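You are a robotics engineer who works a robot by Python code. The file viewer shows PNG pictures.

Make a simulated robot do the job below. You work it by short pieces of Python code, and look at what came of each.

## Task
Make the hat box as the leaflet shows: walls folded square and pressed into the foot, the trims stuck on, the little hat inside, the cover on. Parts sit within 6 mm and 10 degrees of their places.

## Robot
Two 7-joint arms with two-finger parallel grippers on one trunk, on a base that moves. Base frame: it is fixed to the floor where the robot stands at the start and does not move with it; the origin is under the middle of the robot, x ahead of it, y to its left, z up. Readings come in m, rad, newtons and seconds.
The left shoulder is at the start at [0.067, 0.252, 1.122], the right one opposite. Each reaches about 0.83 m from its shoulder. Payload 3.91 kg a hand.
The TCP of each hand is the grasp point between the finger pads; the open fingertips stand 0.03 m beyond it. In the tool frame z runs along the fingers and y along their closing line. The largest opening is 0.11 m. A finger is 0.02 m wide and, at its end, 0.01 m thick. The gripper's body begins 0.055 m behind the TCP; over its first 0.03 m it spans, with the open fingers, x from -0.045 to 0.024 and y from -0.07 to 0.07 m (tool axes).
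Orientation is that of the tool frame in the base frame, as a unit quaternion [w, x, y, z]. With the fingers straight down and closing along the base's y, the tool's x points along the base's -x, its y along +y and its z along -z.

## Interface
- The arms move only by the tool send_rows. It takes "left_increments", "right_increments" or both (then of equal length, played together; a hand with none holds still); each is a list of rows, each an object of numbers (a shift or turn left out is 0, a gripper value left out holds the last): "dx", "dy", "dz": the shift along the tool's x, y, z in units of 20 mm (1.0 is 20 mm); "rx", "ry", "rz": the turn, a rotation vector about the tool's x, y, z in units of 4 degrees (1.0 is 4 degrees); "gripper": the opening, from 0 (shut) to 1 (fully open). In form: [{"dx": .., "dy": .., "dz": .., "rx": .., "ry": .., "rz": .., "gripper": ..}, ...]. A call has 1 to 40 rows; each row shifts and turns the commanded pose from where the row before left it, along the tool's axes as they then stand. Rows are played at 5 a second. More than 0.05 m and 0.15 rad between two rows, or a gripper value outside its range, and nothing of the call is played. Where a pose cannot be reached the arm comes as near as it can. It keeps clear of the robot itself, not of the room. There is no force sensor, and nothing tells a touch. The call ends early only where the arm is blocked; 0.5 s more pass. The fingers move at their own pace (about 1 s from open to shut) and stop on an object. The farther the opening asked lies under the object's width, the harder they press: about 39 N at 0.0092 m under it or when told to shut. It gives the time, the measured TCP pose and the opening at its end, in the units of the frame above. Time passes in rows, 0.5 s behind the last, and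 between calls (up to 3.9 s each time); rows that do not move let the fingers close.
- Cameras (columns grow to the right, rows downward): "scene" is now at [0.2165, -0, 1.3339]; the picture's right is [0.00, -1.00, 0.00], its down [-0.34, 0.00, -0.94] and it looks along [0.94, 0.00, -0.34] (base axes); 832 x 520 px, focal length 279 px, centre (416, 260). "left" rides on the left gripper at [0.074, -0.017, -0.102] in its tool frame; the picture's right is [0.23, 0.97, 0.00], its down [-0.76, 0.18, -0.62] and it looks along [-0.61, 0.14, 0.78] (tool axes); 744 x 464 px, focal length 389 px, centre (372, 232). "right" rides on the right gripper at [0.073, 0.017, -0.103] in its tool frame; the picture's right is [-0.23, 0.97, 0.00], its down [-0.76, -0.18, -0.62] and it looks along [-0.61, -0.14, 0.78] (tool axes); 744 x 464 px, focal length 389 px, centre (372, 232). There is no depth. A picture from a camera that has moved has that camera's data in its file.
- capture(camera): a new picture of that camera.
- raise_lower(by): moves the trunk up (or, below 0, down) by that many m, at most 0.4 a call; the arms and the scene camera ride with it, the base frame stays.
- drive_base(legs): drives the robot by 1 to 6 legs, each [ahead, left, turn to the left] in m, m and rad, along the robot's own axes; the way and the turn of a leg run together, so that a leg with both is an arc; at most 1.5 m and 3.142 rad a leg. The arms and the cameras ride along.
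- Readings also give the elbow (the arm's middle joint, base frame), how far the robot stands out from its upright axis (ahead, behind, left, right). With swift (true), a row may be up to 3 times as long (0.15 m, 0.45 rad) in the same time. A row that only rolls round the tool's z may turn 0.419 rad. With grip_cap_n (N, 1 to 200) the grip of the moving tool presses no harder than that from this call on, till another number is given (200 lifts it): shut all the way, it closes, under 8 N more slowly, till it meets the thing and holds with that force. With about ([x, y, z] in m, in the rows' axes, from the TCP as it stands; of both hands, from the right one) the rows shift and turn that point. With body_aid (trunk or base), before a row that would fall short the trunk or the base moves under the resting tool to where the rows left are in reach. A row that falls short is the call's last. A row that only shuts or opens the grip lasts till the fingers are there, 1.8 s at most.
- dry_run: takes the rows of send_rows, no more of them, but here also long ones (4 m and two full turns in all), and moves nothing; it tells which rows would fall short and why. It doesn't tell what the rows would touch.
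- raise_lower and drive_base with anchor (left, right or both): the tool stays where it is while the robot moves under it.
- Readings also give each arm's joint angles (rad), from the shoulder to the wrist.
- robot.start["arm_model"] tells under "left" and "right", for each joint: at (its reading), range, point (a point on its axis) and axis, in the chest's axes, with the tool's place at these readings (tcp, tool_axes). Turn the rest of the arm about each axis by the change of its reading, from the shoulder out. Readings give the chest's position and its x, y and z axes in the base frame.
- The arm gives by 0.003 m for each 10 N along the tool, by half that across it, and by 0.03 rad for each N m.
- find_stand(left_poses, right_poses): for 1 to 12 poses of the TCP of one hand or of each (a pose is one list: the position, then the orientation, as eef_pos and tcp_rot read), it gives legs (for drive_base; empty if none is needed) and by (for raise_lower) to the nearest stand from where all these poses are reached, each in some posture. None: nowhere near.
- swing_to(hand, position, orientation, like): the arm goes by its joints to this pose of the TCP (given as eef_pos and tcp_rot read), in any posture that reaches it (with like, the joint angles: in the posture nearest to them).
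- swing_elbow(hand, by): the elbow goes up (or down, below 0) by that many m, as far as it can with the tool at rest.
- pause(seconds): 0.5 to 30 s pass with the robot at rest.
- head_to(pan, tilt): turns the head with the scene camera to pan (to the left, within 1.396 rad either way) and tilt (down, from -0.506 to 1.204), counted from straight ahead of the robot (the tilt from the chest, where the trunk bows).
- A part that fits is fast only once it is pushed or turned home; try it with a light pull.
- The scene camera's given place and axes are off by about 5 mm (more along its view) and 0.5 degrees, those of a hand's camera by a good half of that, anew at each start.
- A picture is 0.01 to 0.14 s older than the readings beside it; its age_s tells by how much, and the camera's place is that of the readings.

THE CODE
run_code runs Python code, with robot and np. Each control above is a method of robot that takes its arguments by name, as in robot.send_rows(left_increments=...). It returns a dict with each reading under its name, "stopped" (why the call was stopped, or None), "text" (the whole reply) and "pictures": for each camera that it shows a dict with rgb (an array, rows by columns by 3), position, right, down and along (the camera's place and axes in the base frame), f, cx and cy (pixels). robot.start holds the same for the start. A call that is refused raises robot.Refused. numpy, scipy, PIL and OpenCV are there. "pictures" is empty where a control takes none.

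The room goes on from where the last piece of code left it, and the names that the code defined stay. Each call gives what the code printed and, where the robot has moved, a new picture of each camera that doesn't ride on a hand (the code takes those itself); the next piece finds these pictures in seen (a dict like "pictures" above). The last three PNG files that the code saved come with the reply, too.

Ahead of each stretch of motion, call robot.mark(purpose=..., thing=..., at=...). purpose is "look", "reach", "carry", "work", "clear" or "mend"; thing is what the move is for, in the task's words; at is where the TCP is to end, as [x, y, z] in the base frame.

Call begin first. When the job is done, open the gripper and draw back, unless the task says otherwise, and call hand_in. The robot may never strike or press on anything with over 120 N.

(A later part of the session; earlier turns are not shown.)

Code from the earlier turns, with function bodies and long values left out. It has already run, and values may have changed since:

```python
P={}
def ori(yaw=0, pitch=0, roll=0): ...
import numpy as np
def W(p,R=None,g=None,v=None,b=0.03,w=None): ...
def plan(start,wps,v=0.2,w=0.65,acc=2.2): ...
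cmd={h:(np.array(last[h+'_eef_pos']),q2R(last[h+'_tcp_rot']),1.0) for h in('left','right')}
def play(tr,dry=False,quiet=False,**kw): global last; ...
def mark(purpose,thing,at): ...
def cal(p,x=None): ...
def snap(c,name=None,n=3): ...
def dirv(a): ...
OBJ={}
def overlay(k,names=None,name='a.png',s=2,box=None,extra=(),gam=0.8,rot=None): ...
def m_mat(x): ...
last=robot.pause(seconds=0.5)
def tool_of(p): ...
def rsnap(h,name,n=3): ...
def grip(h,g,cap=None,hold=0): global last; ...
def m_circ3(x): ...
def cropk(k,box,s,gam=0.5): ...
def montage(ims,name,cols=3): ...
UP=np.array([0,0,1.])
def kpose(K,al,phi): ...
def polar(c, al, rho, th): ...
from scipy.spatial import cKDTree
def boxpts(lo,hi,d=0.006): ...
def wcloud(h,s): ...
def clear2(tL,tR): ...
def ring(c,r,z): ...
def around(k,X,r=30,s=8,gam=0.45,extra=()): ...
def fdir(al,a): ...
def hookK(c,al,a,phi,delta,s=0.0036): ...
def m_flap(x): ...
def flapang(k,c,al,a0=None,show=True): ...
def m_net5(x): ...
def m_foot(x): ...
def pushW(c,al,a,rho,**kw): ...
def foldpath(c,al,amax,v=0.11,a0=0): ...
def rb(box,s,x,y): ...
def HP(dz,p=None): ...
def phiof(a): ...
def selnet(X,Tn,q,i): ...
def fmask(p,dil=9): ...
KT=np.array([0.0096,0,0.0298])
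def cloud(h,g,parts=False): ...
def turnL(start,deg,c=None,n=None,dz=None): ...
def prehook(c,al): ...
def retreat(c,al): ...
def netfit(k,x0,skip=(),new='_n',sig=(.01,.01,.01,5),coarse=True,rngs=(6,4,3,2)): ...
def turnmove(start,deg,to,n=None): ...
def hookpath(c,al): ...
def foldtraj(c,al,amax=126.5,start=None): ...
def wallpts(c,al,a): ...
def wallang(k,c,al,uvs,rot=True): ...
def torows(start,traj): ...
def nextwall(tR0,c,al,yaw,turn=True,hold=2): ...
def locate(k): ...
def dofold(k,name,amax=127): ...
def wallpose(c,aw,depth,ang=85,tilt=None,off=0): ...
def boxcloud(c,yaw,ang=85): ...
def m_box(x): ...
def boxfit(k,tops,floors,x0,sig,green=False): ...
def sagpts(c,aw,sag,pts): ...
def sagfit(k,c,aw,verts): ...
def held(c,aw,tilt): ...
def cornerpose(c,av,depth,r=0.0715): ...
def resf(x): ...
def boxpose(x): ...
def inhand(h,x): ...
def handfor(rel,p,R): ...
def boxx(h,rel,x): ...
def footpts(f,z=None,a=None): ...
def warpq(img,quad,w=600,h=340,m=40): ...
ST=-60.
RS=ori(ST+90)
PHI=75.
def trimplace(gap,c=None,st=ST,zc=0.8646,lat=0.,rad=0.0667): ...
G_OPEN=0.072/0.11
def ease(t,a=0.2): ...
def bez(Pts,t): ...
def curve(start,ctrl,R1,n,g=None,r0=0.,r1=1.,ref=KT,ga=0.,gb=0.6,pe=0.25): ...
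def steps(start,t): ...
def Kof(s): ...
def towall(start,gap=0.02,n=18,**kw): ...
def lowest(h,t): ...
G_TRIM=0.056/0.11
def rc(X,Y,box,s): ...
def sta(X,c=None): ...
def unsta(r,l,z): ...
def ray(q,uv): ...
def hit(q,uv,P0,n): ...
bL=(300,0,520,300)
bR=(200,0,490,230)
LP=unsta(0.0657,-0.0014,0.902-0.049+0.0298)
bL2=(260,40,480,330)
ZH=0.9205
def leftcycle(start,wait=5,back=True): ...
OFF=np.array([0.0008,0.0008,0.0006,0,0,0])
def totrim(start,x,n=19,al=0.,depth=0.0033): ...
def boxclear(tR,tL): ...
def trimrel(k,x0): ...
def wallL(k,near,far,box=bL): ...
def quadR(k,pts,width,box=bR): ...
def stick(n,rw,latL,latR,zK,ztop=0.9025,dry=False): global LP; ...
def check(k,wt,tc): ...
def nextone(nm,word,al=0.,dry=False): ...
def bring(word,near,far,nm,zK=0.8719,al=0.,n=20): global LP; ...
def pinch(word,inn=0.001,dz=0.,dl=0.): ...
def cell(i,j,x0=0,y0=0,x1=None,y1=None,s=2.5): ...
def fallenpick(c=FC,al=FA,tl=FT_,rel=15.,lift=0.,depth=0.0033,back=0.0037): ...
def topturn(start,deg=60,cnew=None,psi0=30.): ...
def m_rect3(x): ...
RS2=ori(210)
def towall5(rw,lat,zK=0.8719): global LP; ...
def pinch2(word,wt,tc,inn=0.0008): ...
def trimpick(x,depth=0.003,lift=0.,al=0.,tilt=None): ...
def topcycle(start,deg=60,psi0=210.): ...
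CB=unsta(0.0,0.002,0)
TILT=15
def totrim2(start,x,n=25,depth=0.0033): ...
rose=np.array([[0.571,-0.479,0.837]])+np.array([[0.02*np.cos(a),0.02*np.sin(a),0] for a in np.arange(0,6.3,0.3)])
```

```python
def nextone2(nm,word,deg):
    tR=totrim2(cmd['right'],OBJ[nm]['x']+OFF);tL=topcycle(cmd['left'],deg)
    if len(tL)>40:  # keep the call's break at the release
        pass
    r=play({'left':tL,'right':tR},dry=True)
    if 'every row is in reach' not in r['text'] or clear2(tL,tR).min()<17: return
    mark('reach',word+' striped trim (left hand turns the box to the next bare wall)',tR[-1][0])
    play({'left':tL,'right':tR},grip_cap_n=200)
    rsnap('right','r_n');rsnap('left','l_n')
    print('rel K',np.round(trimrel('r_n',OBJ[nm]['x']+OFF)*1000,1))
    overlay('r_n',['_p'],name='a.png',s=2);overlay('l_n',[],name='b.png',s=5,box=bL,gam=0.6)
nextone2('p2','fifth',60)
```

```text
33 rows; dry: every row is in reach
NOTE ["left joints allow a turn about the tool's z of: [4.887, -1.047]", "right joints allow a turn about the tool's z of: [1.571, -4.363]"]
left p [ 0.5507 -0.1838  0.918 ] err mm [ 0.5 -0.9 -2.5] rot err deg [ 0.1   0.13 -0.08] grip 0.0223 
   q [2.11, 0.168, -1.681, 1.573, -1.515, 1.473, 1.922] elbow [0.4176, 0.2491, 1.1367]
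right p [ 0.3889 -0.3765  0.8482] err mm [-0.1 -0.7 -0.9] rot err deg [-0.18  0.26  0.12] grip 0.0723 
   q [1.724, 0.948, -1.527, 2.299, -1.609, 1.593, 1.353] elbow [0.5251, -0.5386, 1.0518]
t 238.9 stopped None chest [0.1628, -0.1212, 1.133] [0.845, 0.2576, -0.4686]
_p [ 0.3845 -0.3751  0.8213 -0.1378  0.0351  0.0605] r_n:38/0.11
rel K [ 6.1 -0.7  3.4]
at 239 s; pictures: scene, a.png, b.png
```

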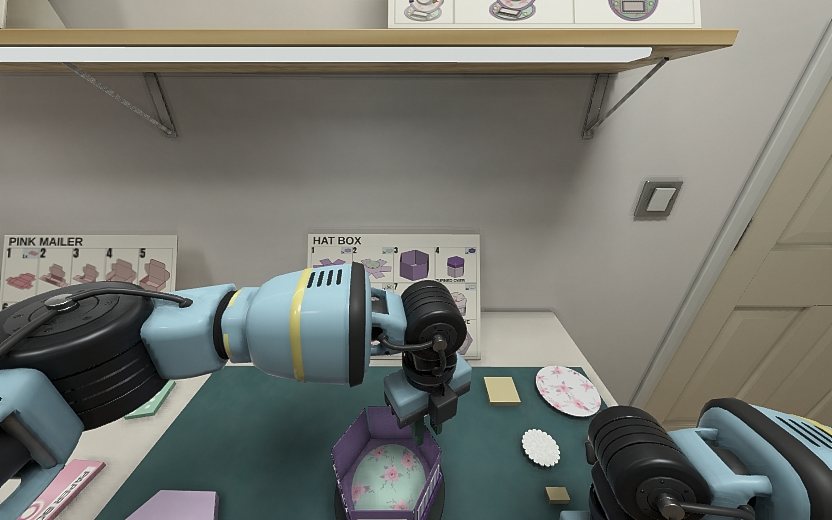

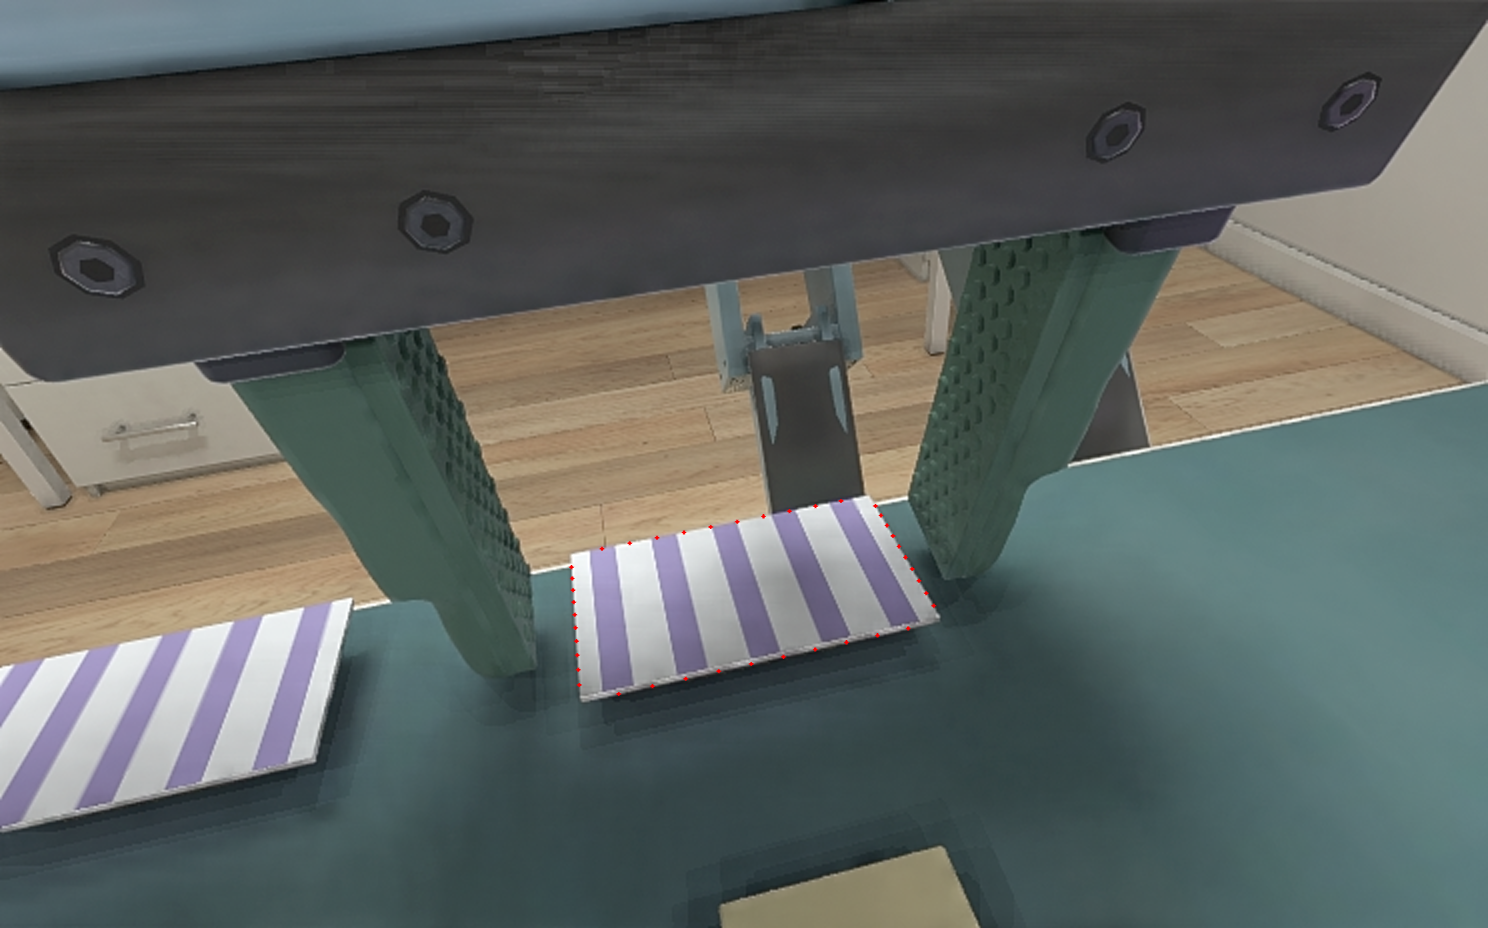

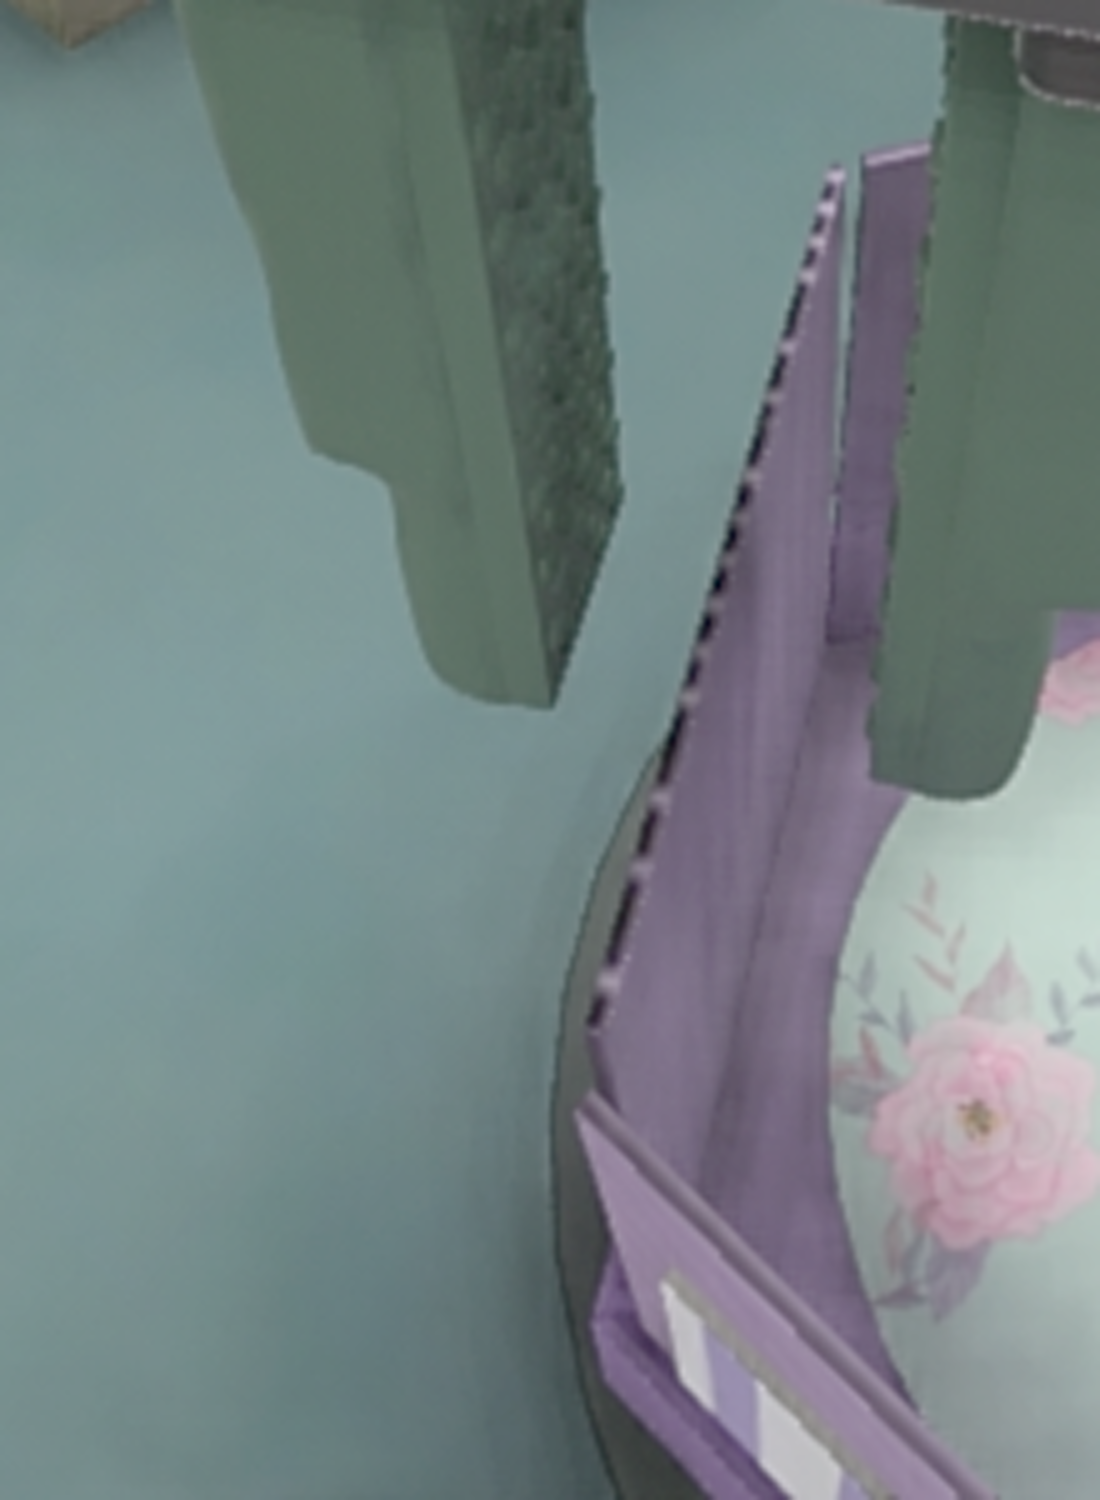

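```python
from scipy.optimize import brentq
def wallL2(k,near,far,box=bL):
    q=cal(P[k]);f=lambda z:[sta(hit(q,rc(*X,box,5),[0,0,z],UP)) for X in (near,far)]
    z=brentq(lambda z:np.linalg.norm(np.subtract(*f(z)))-0.0743,0.89,0.92);a,b=f(z);print('left: top corners',np.round(a,4),np.round(b,4));return (a+b)/2
def bring2(word,near,far,nm,zK=0.8725,n=25,shift=0.):
    global LP
    wl=wallL2('l_n',near,far);rw=min(wl[0]-0.0002,0.0668);lat=wl[1]+0.0008
    p,R,g=cmd['right'];p=p+dirv(180)*shift
    play({'right':[(p,R,0.63),(p,R,0.58)]+[(p,R,G_TRIM)]*3},grip_cap_n=8,quiet=True)
    rsnap('right','r_g');rel=trimrel('r_g',OBJ[nm]['x']+OFF);print('grip',last['right_grip_width'],'rel',np.round(rel*1000,1),'rw',round(rw,4),'lat',round(lat,4))
    if not(0.057<last['right_grip_width']<0.061 and 0.002<rel[2]<0.007): return
    K=unsta(rw+0.0006,lat+0.0004,zK+(rel[0]-0.0037));d,Rd=kpose(K,ST,PHI);LP=unsta(rw,lat-0.0006,0.9025-0.048+0.0298)
    K0=Kof(cmd['right']);e=dirv(ST)
    tR=curve(cmd['right'],[K0+UP*0.06,np.array([0.53,-0.37,0.90]),K+e*0.13+UP*0.015,K+e*0.07,K+e*0.03,K+e*0.003],Rd,n,r0=0.04,r1=0.88,pe=0.2)+[(d,Rd,G_TRIM)]
    tL=[cmd['left']]*(len(tR)-1)+plan(cmd['left'],[W(LP,RS2,v=0.08)],0.2,0.65)
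    print(steps(cmd['right'],tR),clear2(tL,tR),lowest('right',tR)[3:].min(),'rose',round(min(cKDTree(rose).query(wcloud('right',s))[0].min() for s in tR),3))
    r=play({'left':tL,'right':tR},dry=True)
    if 'every row is in reach' not in r['text'] or clear2(tL,tR).min()<17: return
    mark('carry',word+' striped trim',d)
    play({'left':tL,'right':tR})
    rsnap('right','r_s');rsnap('left','l_s')
    overlay('r_s',[],name='a.png',s=5,box=bR,gam=0.6);overlay('l_s',[],name='b.png',s=5,box=bL2,gam=0.6)
bring2('fifth',(597,1030),(836,172),'p2',shift=0.0022)
```

```text
left: top corners [0.0662 0.0368 0.9016] [ 0.0662 -0.0375  0.9016]
NOTE ["right joints allow a turn about the tool's z of: [1.571, -4.363]"]
_p [ 0.3853 -0.3755  0.8217 -0.3525  0.0351  0.0605] r_g:23/0.05
grip 0.0597 rel [ 3.1 -0.2  3.8] rw 0.066 lat 0.0005
(np.float64(0.0221), 0.13) [114 119 126 124 116 108 101  96  92  90  88  86  79  70  60  51  42  35  29  27  25  24  23  22  22  20  18  18  18  17] 0.839 rose 0.082
30 rows; dry: every row is in reach
NOTE ["left joints allow a turn about the tool's z of: [4.887, -1.047]", "right joints allow a turn about the tool's z of: [5.236, -1.571]"]
left p [ 0.5497 -0.1832  0.8805] err mm [ 1.1  1.  -3.8] rot err deg [ 0.1   0.13 -0.23] grip 0.0223 
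   q [2.072, 0.155, -1.733, 1.566, -1.555, 1.412, 1.927] elbow [0.4205, 0.2428, 1.1222]
right p [ 0.564  -0.2126  0.8683] err mm [-1.4 -1.3 -2.1] rot err deg [0.   0.08 0.15] grip 0.0597 
   q [1.395, 0.428, -1.023, 1.218, -0.897, 1.471, -1.559] elbow [0.5312, -0.3917, 0.9402]
t 247.1 stopped None chest [0.1632, -0.1228, 1.1305] [0.844, 0.2573, -0.4706]
at 247 s; pictures: scene, a.png, b.png
```

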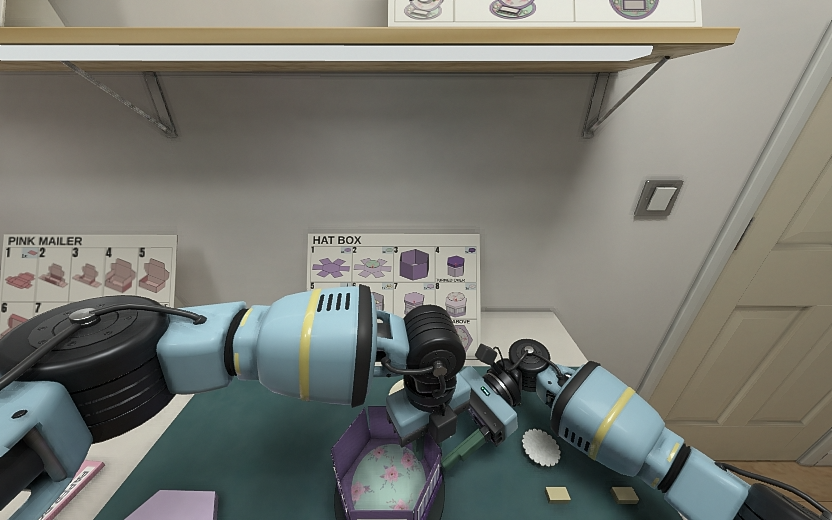

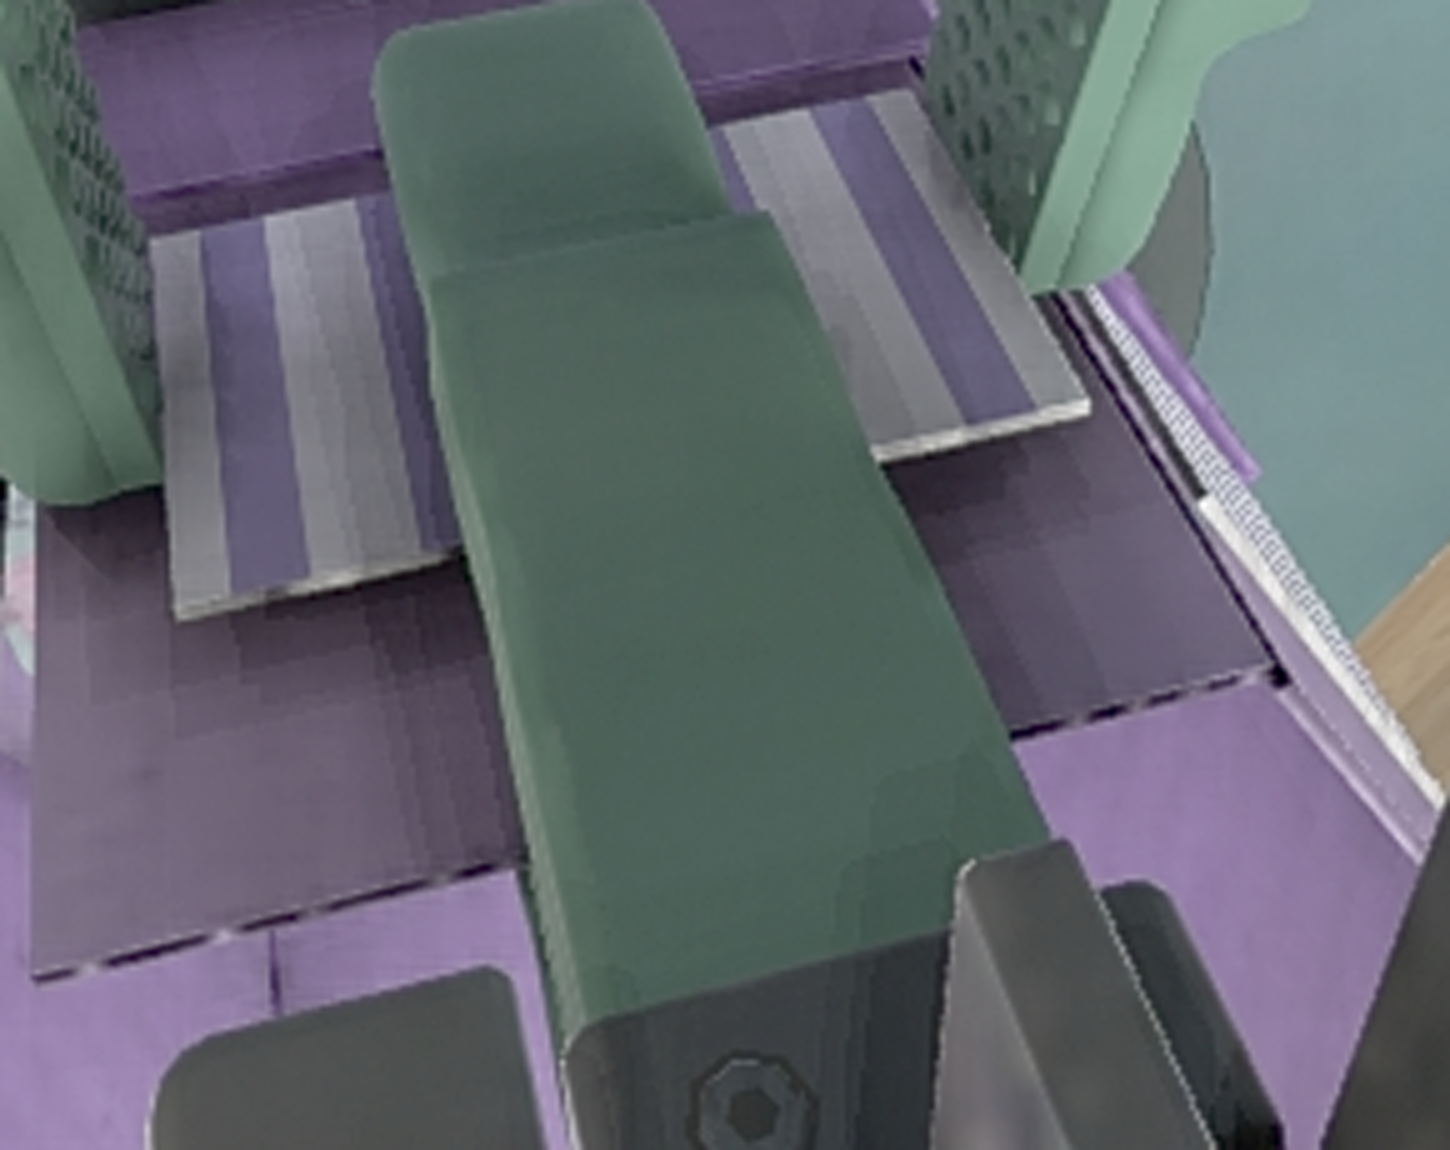

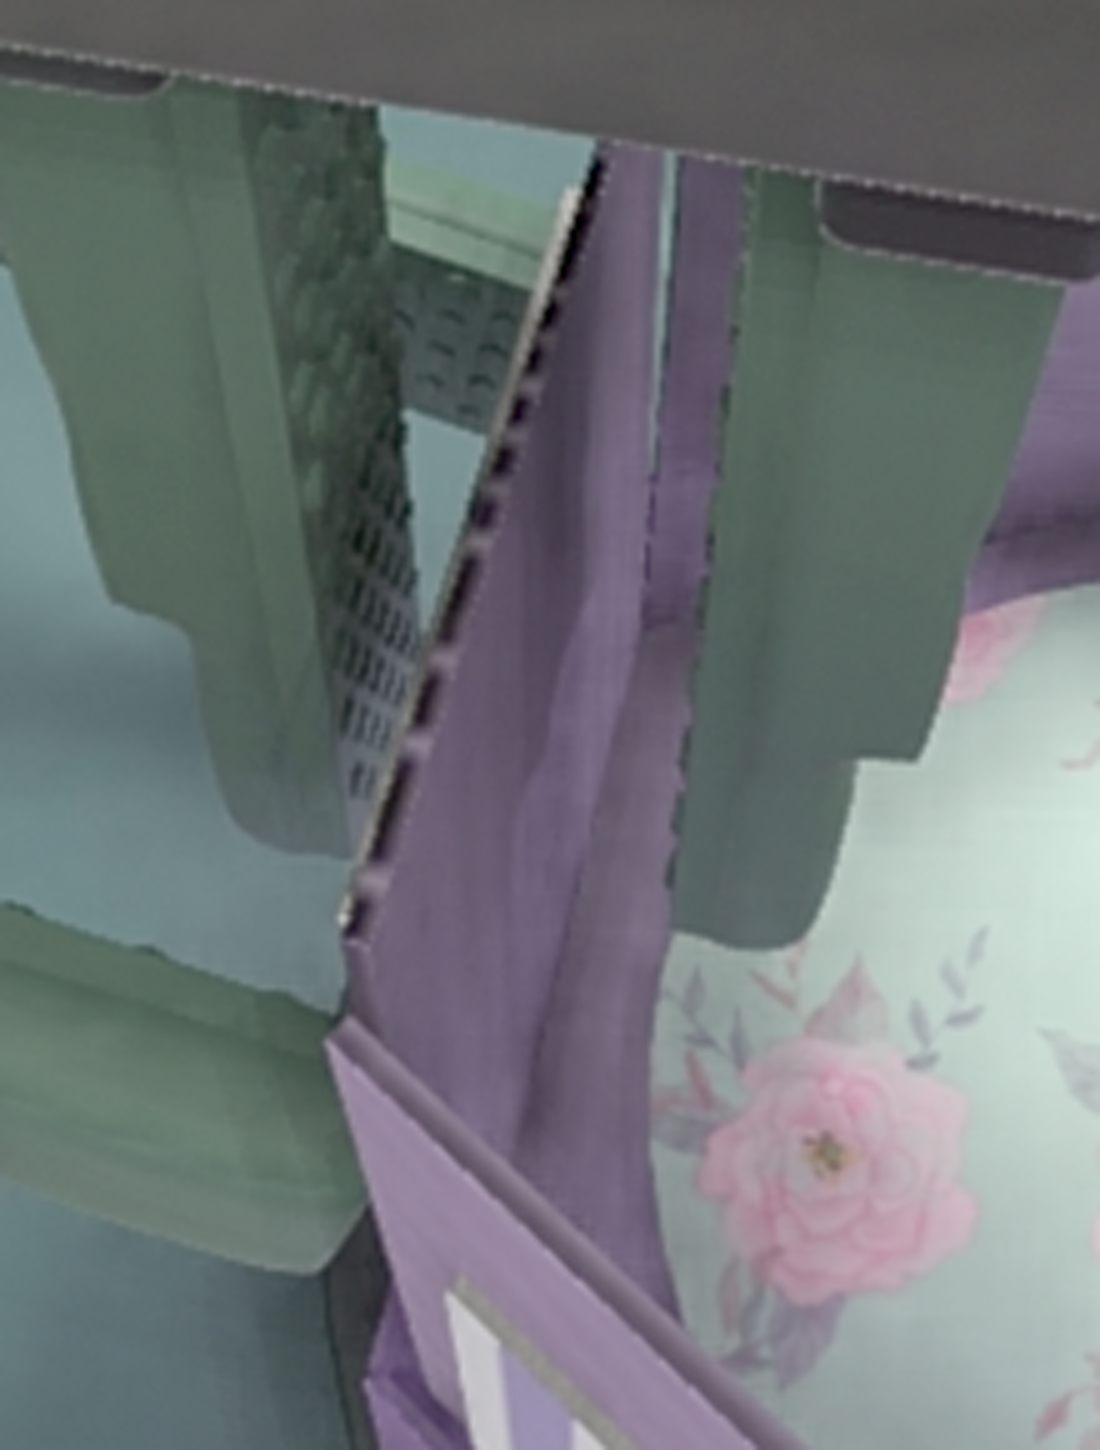

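```python
pinch2('sixth',[(1268,668),(34,973)],[(911,88),(150,240),(1091,400),(177,610)],inn=0.0006)
```

```text
right: [[0.0669, -0.0327, 0.9047], [0.0669, 0.04, 0.9044]]
right: [[0.0709, -0.0298, 0.8521], [0.0709, 0.0305, 0.8523], [0.0709, -0.0297, 0.8857], [0.0709, 0.0305, 0.886]]
wall [0.0669 0.0036 0.9045] trim [0.0709 0.0004 0.869 ] dl,dz 0.0033 -0.0007 K [0.0666 0.0009 0.8719] L [ 0.066  -0.0001  0.8843]
NOTE ["left joints allow a turn about the tool's z of: [4.887, -1.047]", "right joints allow a turn about the tool's z of: [5.236, -1.571]"]
NOTE ["left joints allow a turn about the tool's z of: [4.887, -1.047]"]
NOTE ["left joints allow a turn about the tool's z of: [4.887, -1.047]"]
pinch [0.0016, 0.0022, 0.0024] right 0.0595 0.0595
NOTE ["left joints allow a turn about the tool's z of: [4.887, -1.047]", "right joints allow a turn about the tool's z of: [5.236, -1.571]"]
open 0.0087 0.0645 251.5
at 252 s; pictures: scene, a.png, b.png
```

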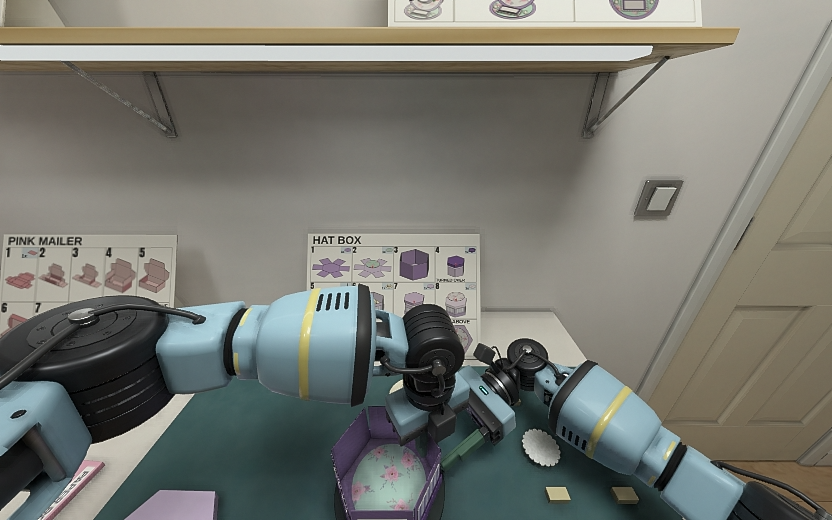

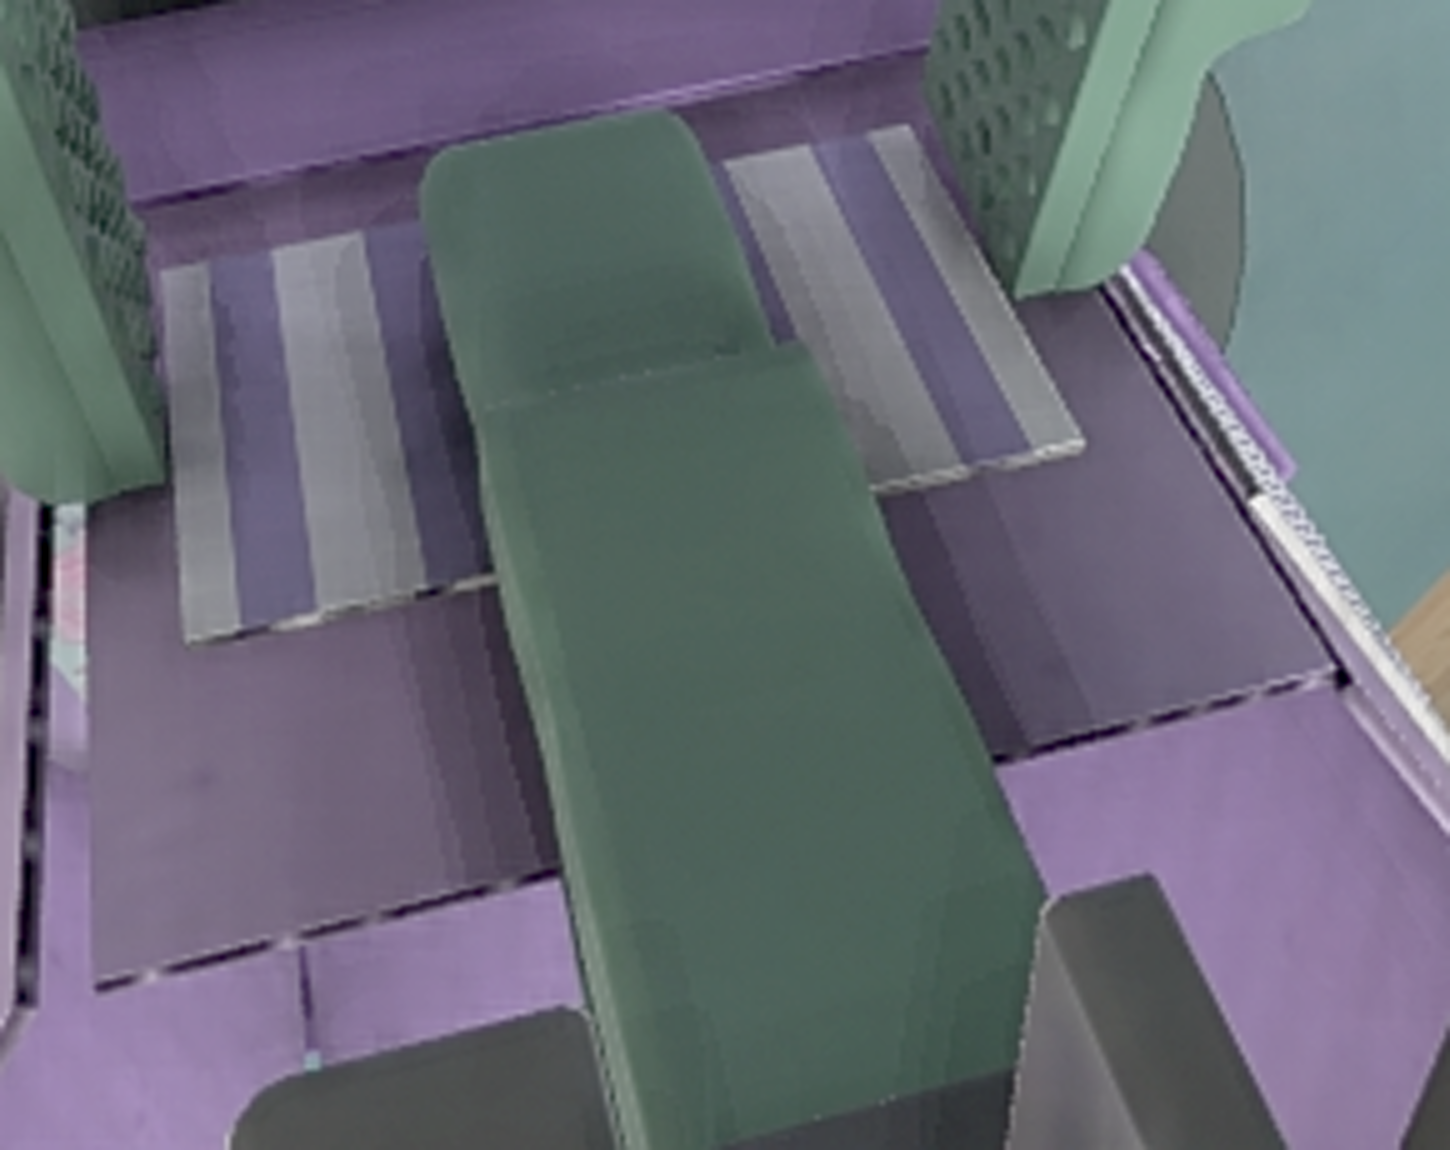

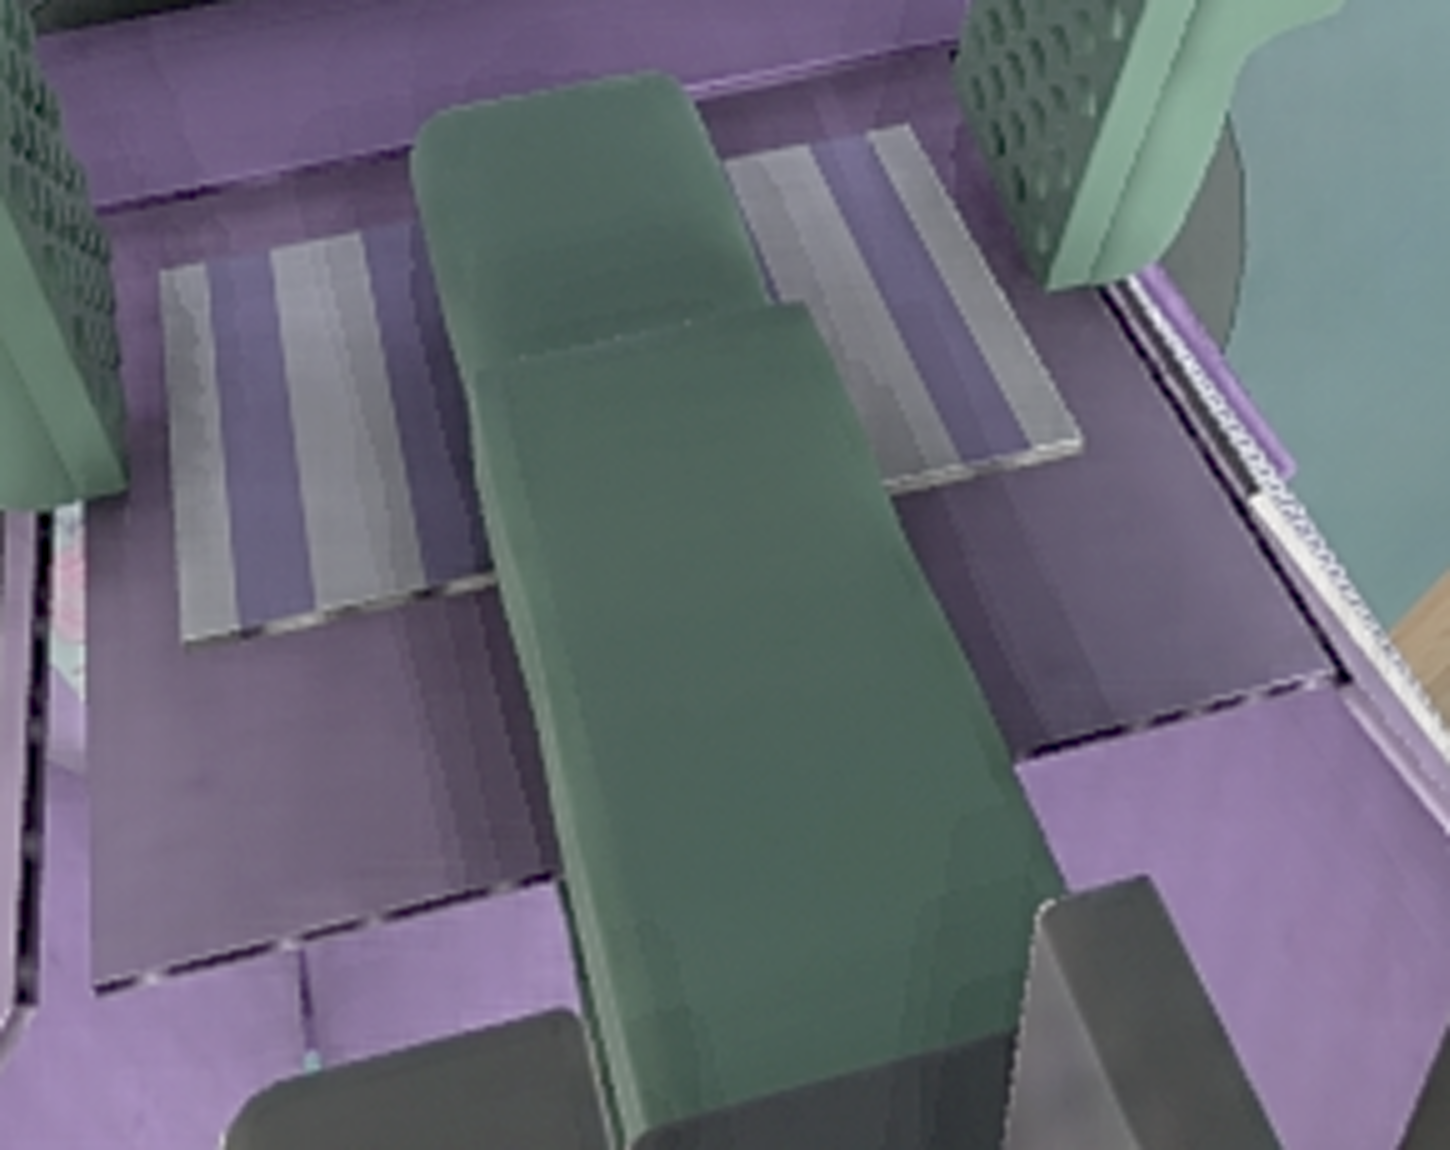

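```python
check('r_qsixth',[(1330,672),(94,987)],[(908,124),(159,271),(1082,437),(184,639)])
CB=unsta(0.0,0.0,0)
xp5=OBJ['p5']['x']+OFF+np.array([-0.002,0.0005,0,0,0,0])
tR=totrim2(cmd['right'],xp5);tL=topturn(cmd['left'],120,psi0=210)
print(len(tL),clear2(tL,tR))
r=play({'left':tL,'right':tR},dry=True)
if 'every row is in reach' in r['text']:
    mark('reach','last striped trim (left hand turns the box to the bare wall)',tR[-1][0])
    play({'left':tL,'right':tR},grip_cap_n=200)
    rsnap('right','r_n');rsnap('left','l_n');snap('scene','s_n')
    print('rel K',np.round(trimrel('r_n',xp5)*1000,1))
    overlay('r_n',['_p'],name='a.png',s=2);overlay('l_n',[],name='b.png',s=2)
```

```text
below top mm 36.4 lateral 0.3 wall lat 0.0037 top 0.9052 widths [0.0728 0.0597]
31 [ 23  24  24  30  44  56  72  86  93  98 101 108 119 132 147 159 173 178 184 190 197 189 180 176 177 181 188 192 192 192 192]
31 rows; dry: every row is in reach
NOTE ["left joints allow a turn about the tool's z of: [2.967, -2.793]", "right joints allow a turn about the tool's z of: [1.92, -4.014]"]
left p [ 0.4522 -0.1267  0.9168] err mm [ 1.5  0.3 -2.4] rot err deg [-0.18 -0.14 -0.17] grip 0.022 
   q [2.121, 0.374, -1.684, 2.066, -1.564, 1.461, 0.117] elbow [0.3842, 0.3072, 1.1393]
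right p [ 0.3863 -0.4779  0.848 ] err mm [-0.1 -2.4 -1. ] rot err deg [-0.17  0.14  0.39] grip 0.0713 
   q [1.581, 1.264, -1.374, 2.297, -1.623, 1.611, 1.026] elbow [0.4531, -0.6194, 1.0696]
t 258.0 stopped None chest [0.164, -0.1213, 1.1324] [0.8449, 0.2576, -0.4688]
_p [ 0.3843 -0.474   0.8222 -0.3472  0.0351  0.0605] r_n:32/0.09
rel K [ 3.6 -1.5  4.4]
at 258 s; pictures: scene, a.png, b.png
```

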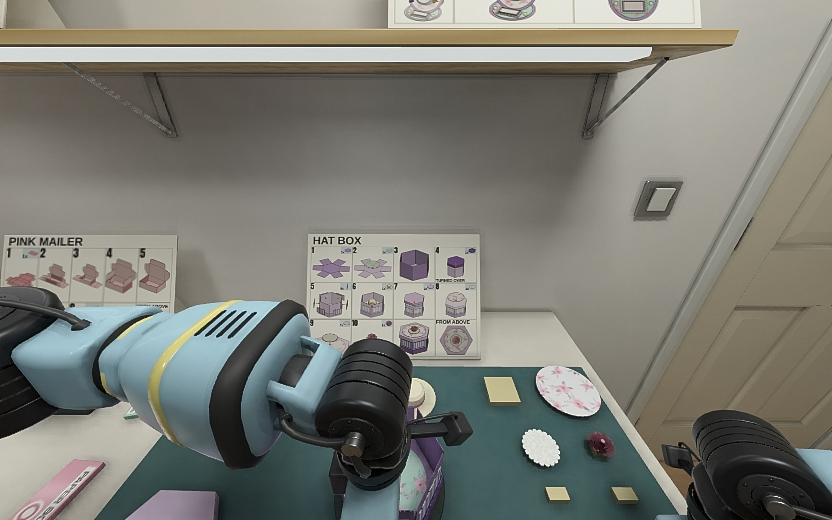

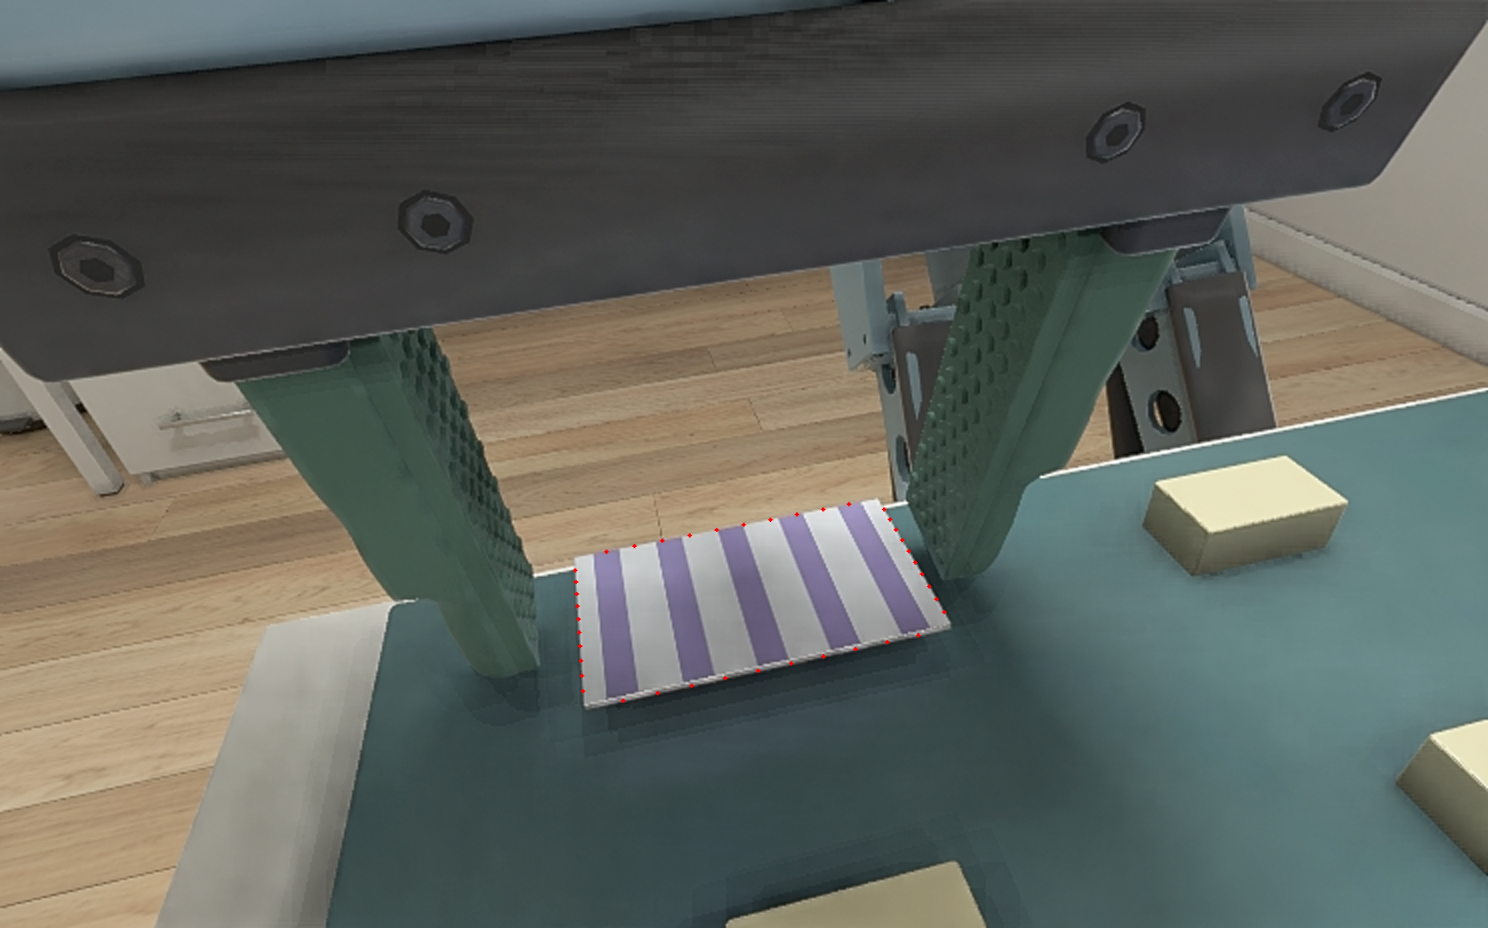

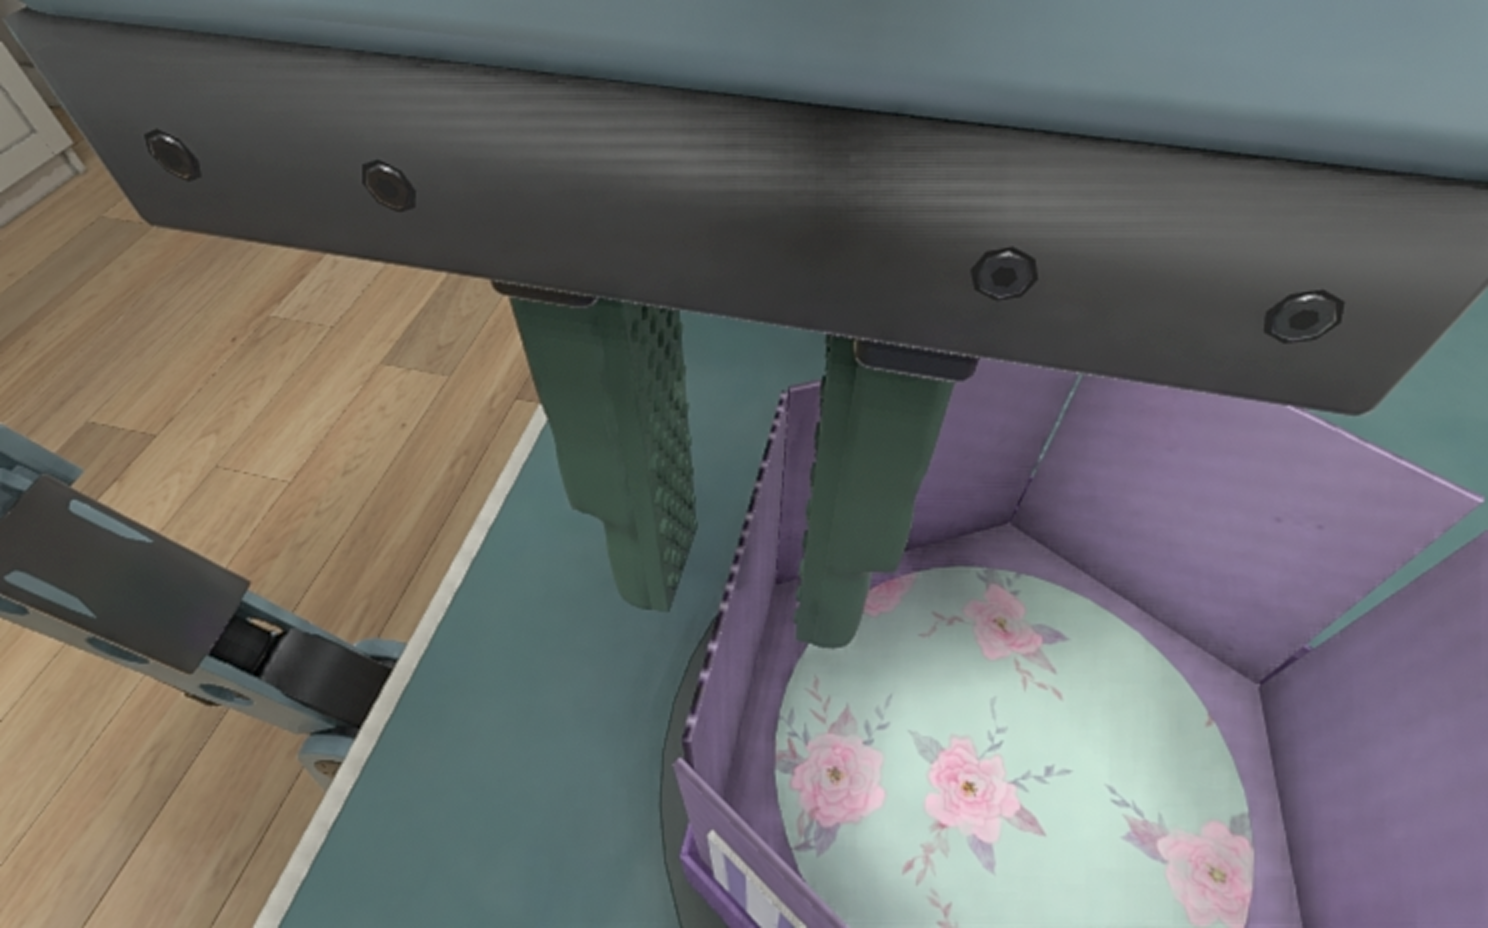

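```python
p,R,g=cmd['right'];p=p+np.array([0,0.0013,0.0003])
play({'right':[(p,R,0.63),(p,R,0.58)]+[(p,R,G_TRIM)]*3},grip_cap_n=8,quiet=True)
rsnap('right','r_g');rel=trimrel('r_g',xp5);print('grip',last['right_grip_width'],'rel',np.round(rel*1000,1))
K=unsta(0.078,0.0,0.8722+(rel[0]-0.0037));d,Rd=kpose(K,ST,PHI);K0=Kof(cmd['right']);e=dirv(ST)
tR=curve(cmd['right'],[K0+UP*0.06,np.array([0.53,-0.37,0.90]),K+e*0.12+UP*0.015,K+e*0.06,K+e*0.02,K],Rd,25,r0=0.04,r1=0.9,pe=0.2)
L0=cmd['left'][0];L1=unsta(0.0665,-0.001,0.9225)
tL=curve(cmd['left'],[L0+UP*0.035,L0+UP*0.045,(L0+L1)/2+UP*0.03,L1+UP*0.045,L1+UP*0.035,L1],RS,14,ref=np.zeros(3),r0=0.15,r1=0.85)
bc=boxcloud([CB[0],CB[1],0.8238],ST,89)
print(steps(cmd['left'],tL),clear2(tL,tR),np.round([cKDTree(bc).query(wcloud('left',s))[0].min()*1000 for s in tL]),lowest('right',tR)[3:].min(),'rose',round(min(cKDTree(rose).query(wcloud('right',s))[0].min() for s in tR),3))
r=play({'left':tL,'right':tR},dry=True)
if 'every row is in reach' in r['text'] and 0.057<last['right_grip_width']<0.061 and min(cKDTree(bc).query(wcloud('left',s))[0].min() for s in tL)>0.006:
    mark('carry','last striped trim',trimplace(0.0)[0])
    play({'left':tL,'right':tR})
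    rsnap('right','r_t8');rsnap('left','l_n')
    overlay('r_t8',[],name='a.png',s=5,box=bR,gam=0.6);overlay('l_n',[],name='b.png',s=5,box=bL,gam=0.6)
```

```text
NOTE ["right joints allow a turn about the tool's z of: [1.92, -4.014]"]
_p [ 0.3846 -0.474   0.822  -0.1817  0.0351  0.0605] r_g:19/0.06
grip 0.0595 rel [ 3.4 -0.3  4. ]
(np.float64(0.0185), 0.121) [190 193 193 186 172 154 135 117 102  92  89  86  82  73  62  51  42  34  29  27  26  26  25  25  25] [10.  9. 12. 18. 22. 27. 35. 28. 24. 21. 16. 11. 11. 11.] 0.839 rose 0.071
25 rows; dry: every row is in reach
NOTE ["left joints allow a turn about the tool's z of: [1.745, -4.189]", "right joints allow a turn about the tool's z of: [5.236, -1.571]"]
left p [ 0.5485 -0.1839  0.9212] err mm [ 0.4  1.2 -1.3] rot err deg [ 0.15 -0.33  0.13] grip 0.022 
   q [2.1, 0.166, -1.646, 1.583, -1.538, 1.504, -1.203] elbow [0.4196, 0.2483, 1.1315]
right p [ 0.5698 -0.2231  0.8683] err mm [-0.6 -1.5 -2. ] rot err deg [-0.03 -0.1   0.09] grip 0.0595 
   q [1.379, 0.426, -0.967, 1.204, -0.93, 1.515, -1.553] elbow [0.5311, -0.3928, 0.9347]
t 265.5 stopped None chest [0.1627, -0.1213, 1.1297] [0.843, 0.257, -0.4725]
at 266 s; pictures: scene, a.png, b.png
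```

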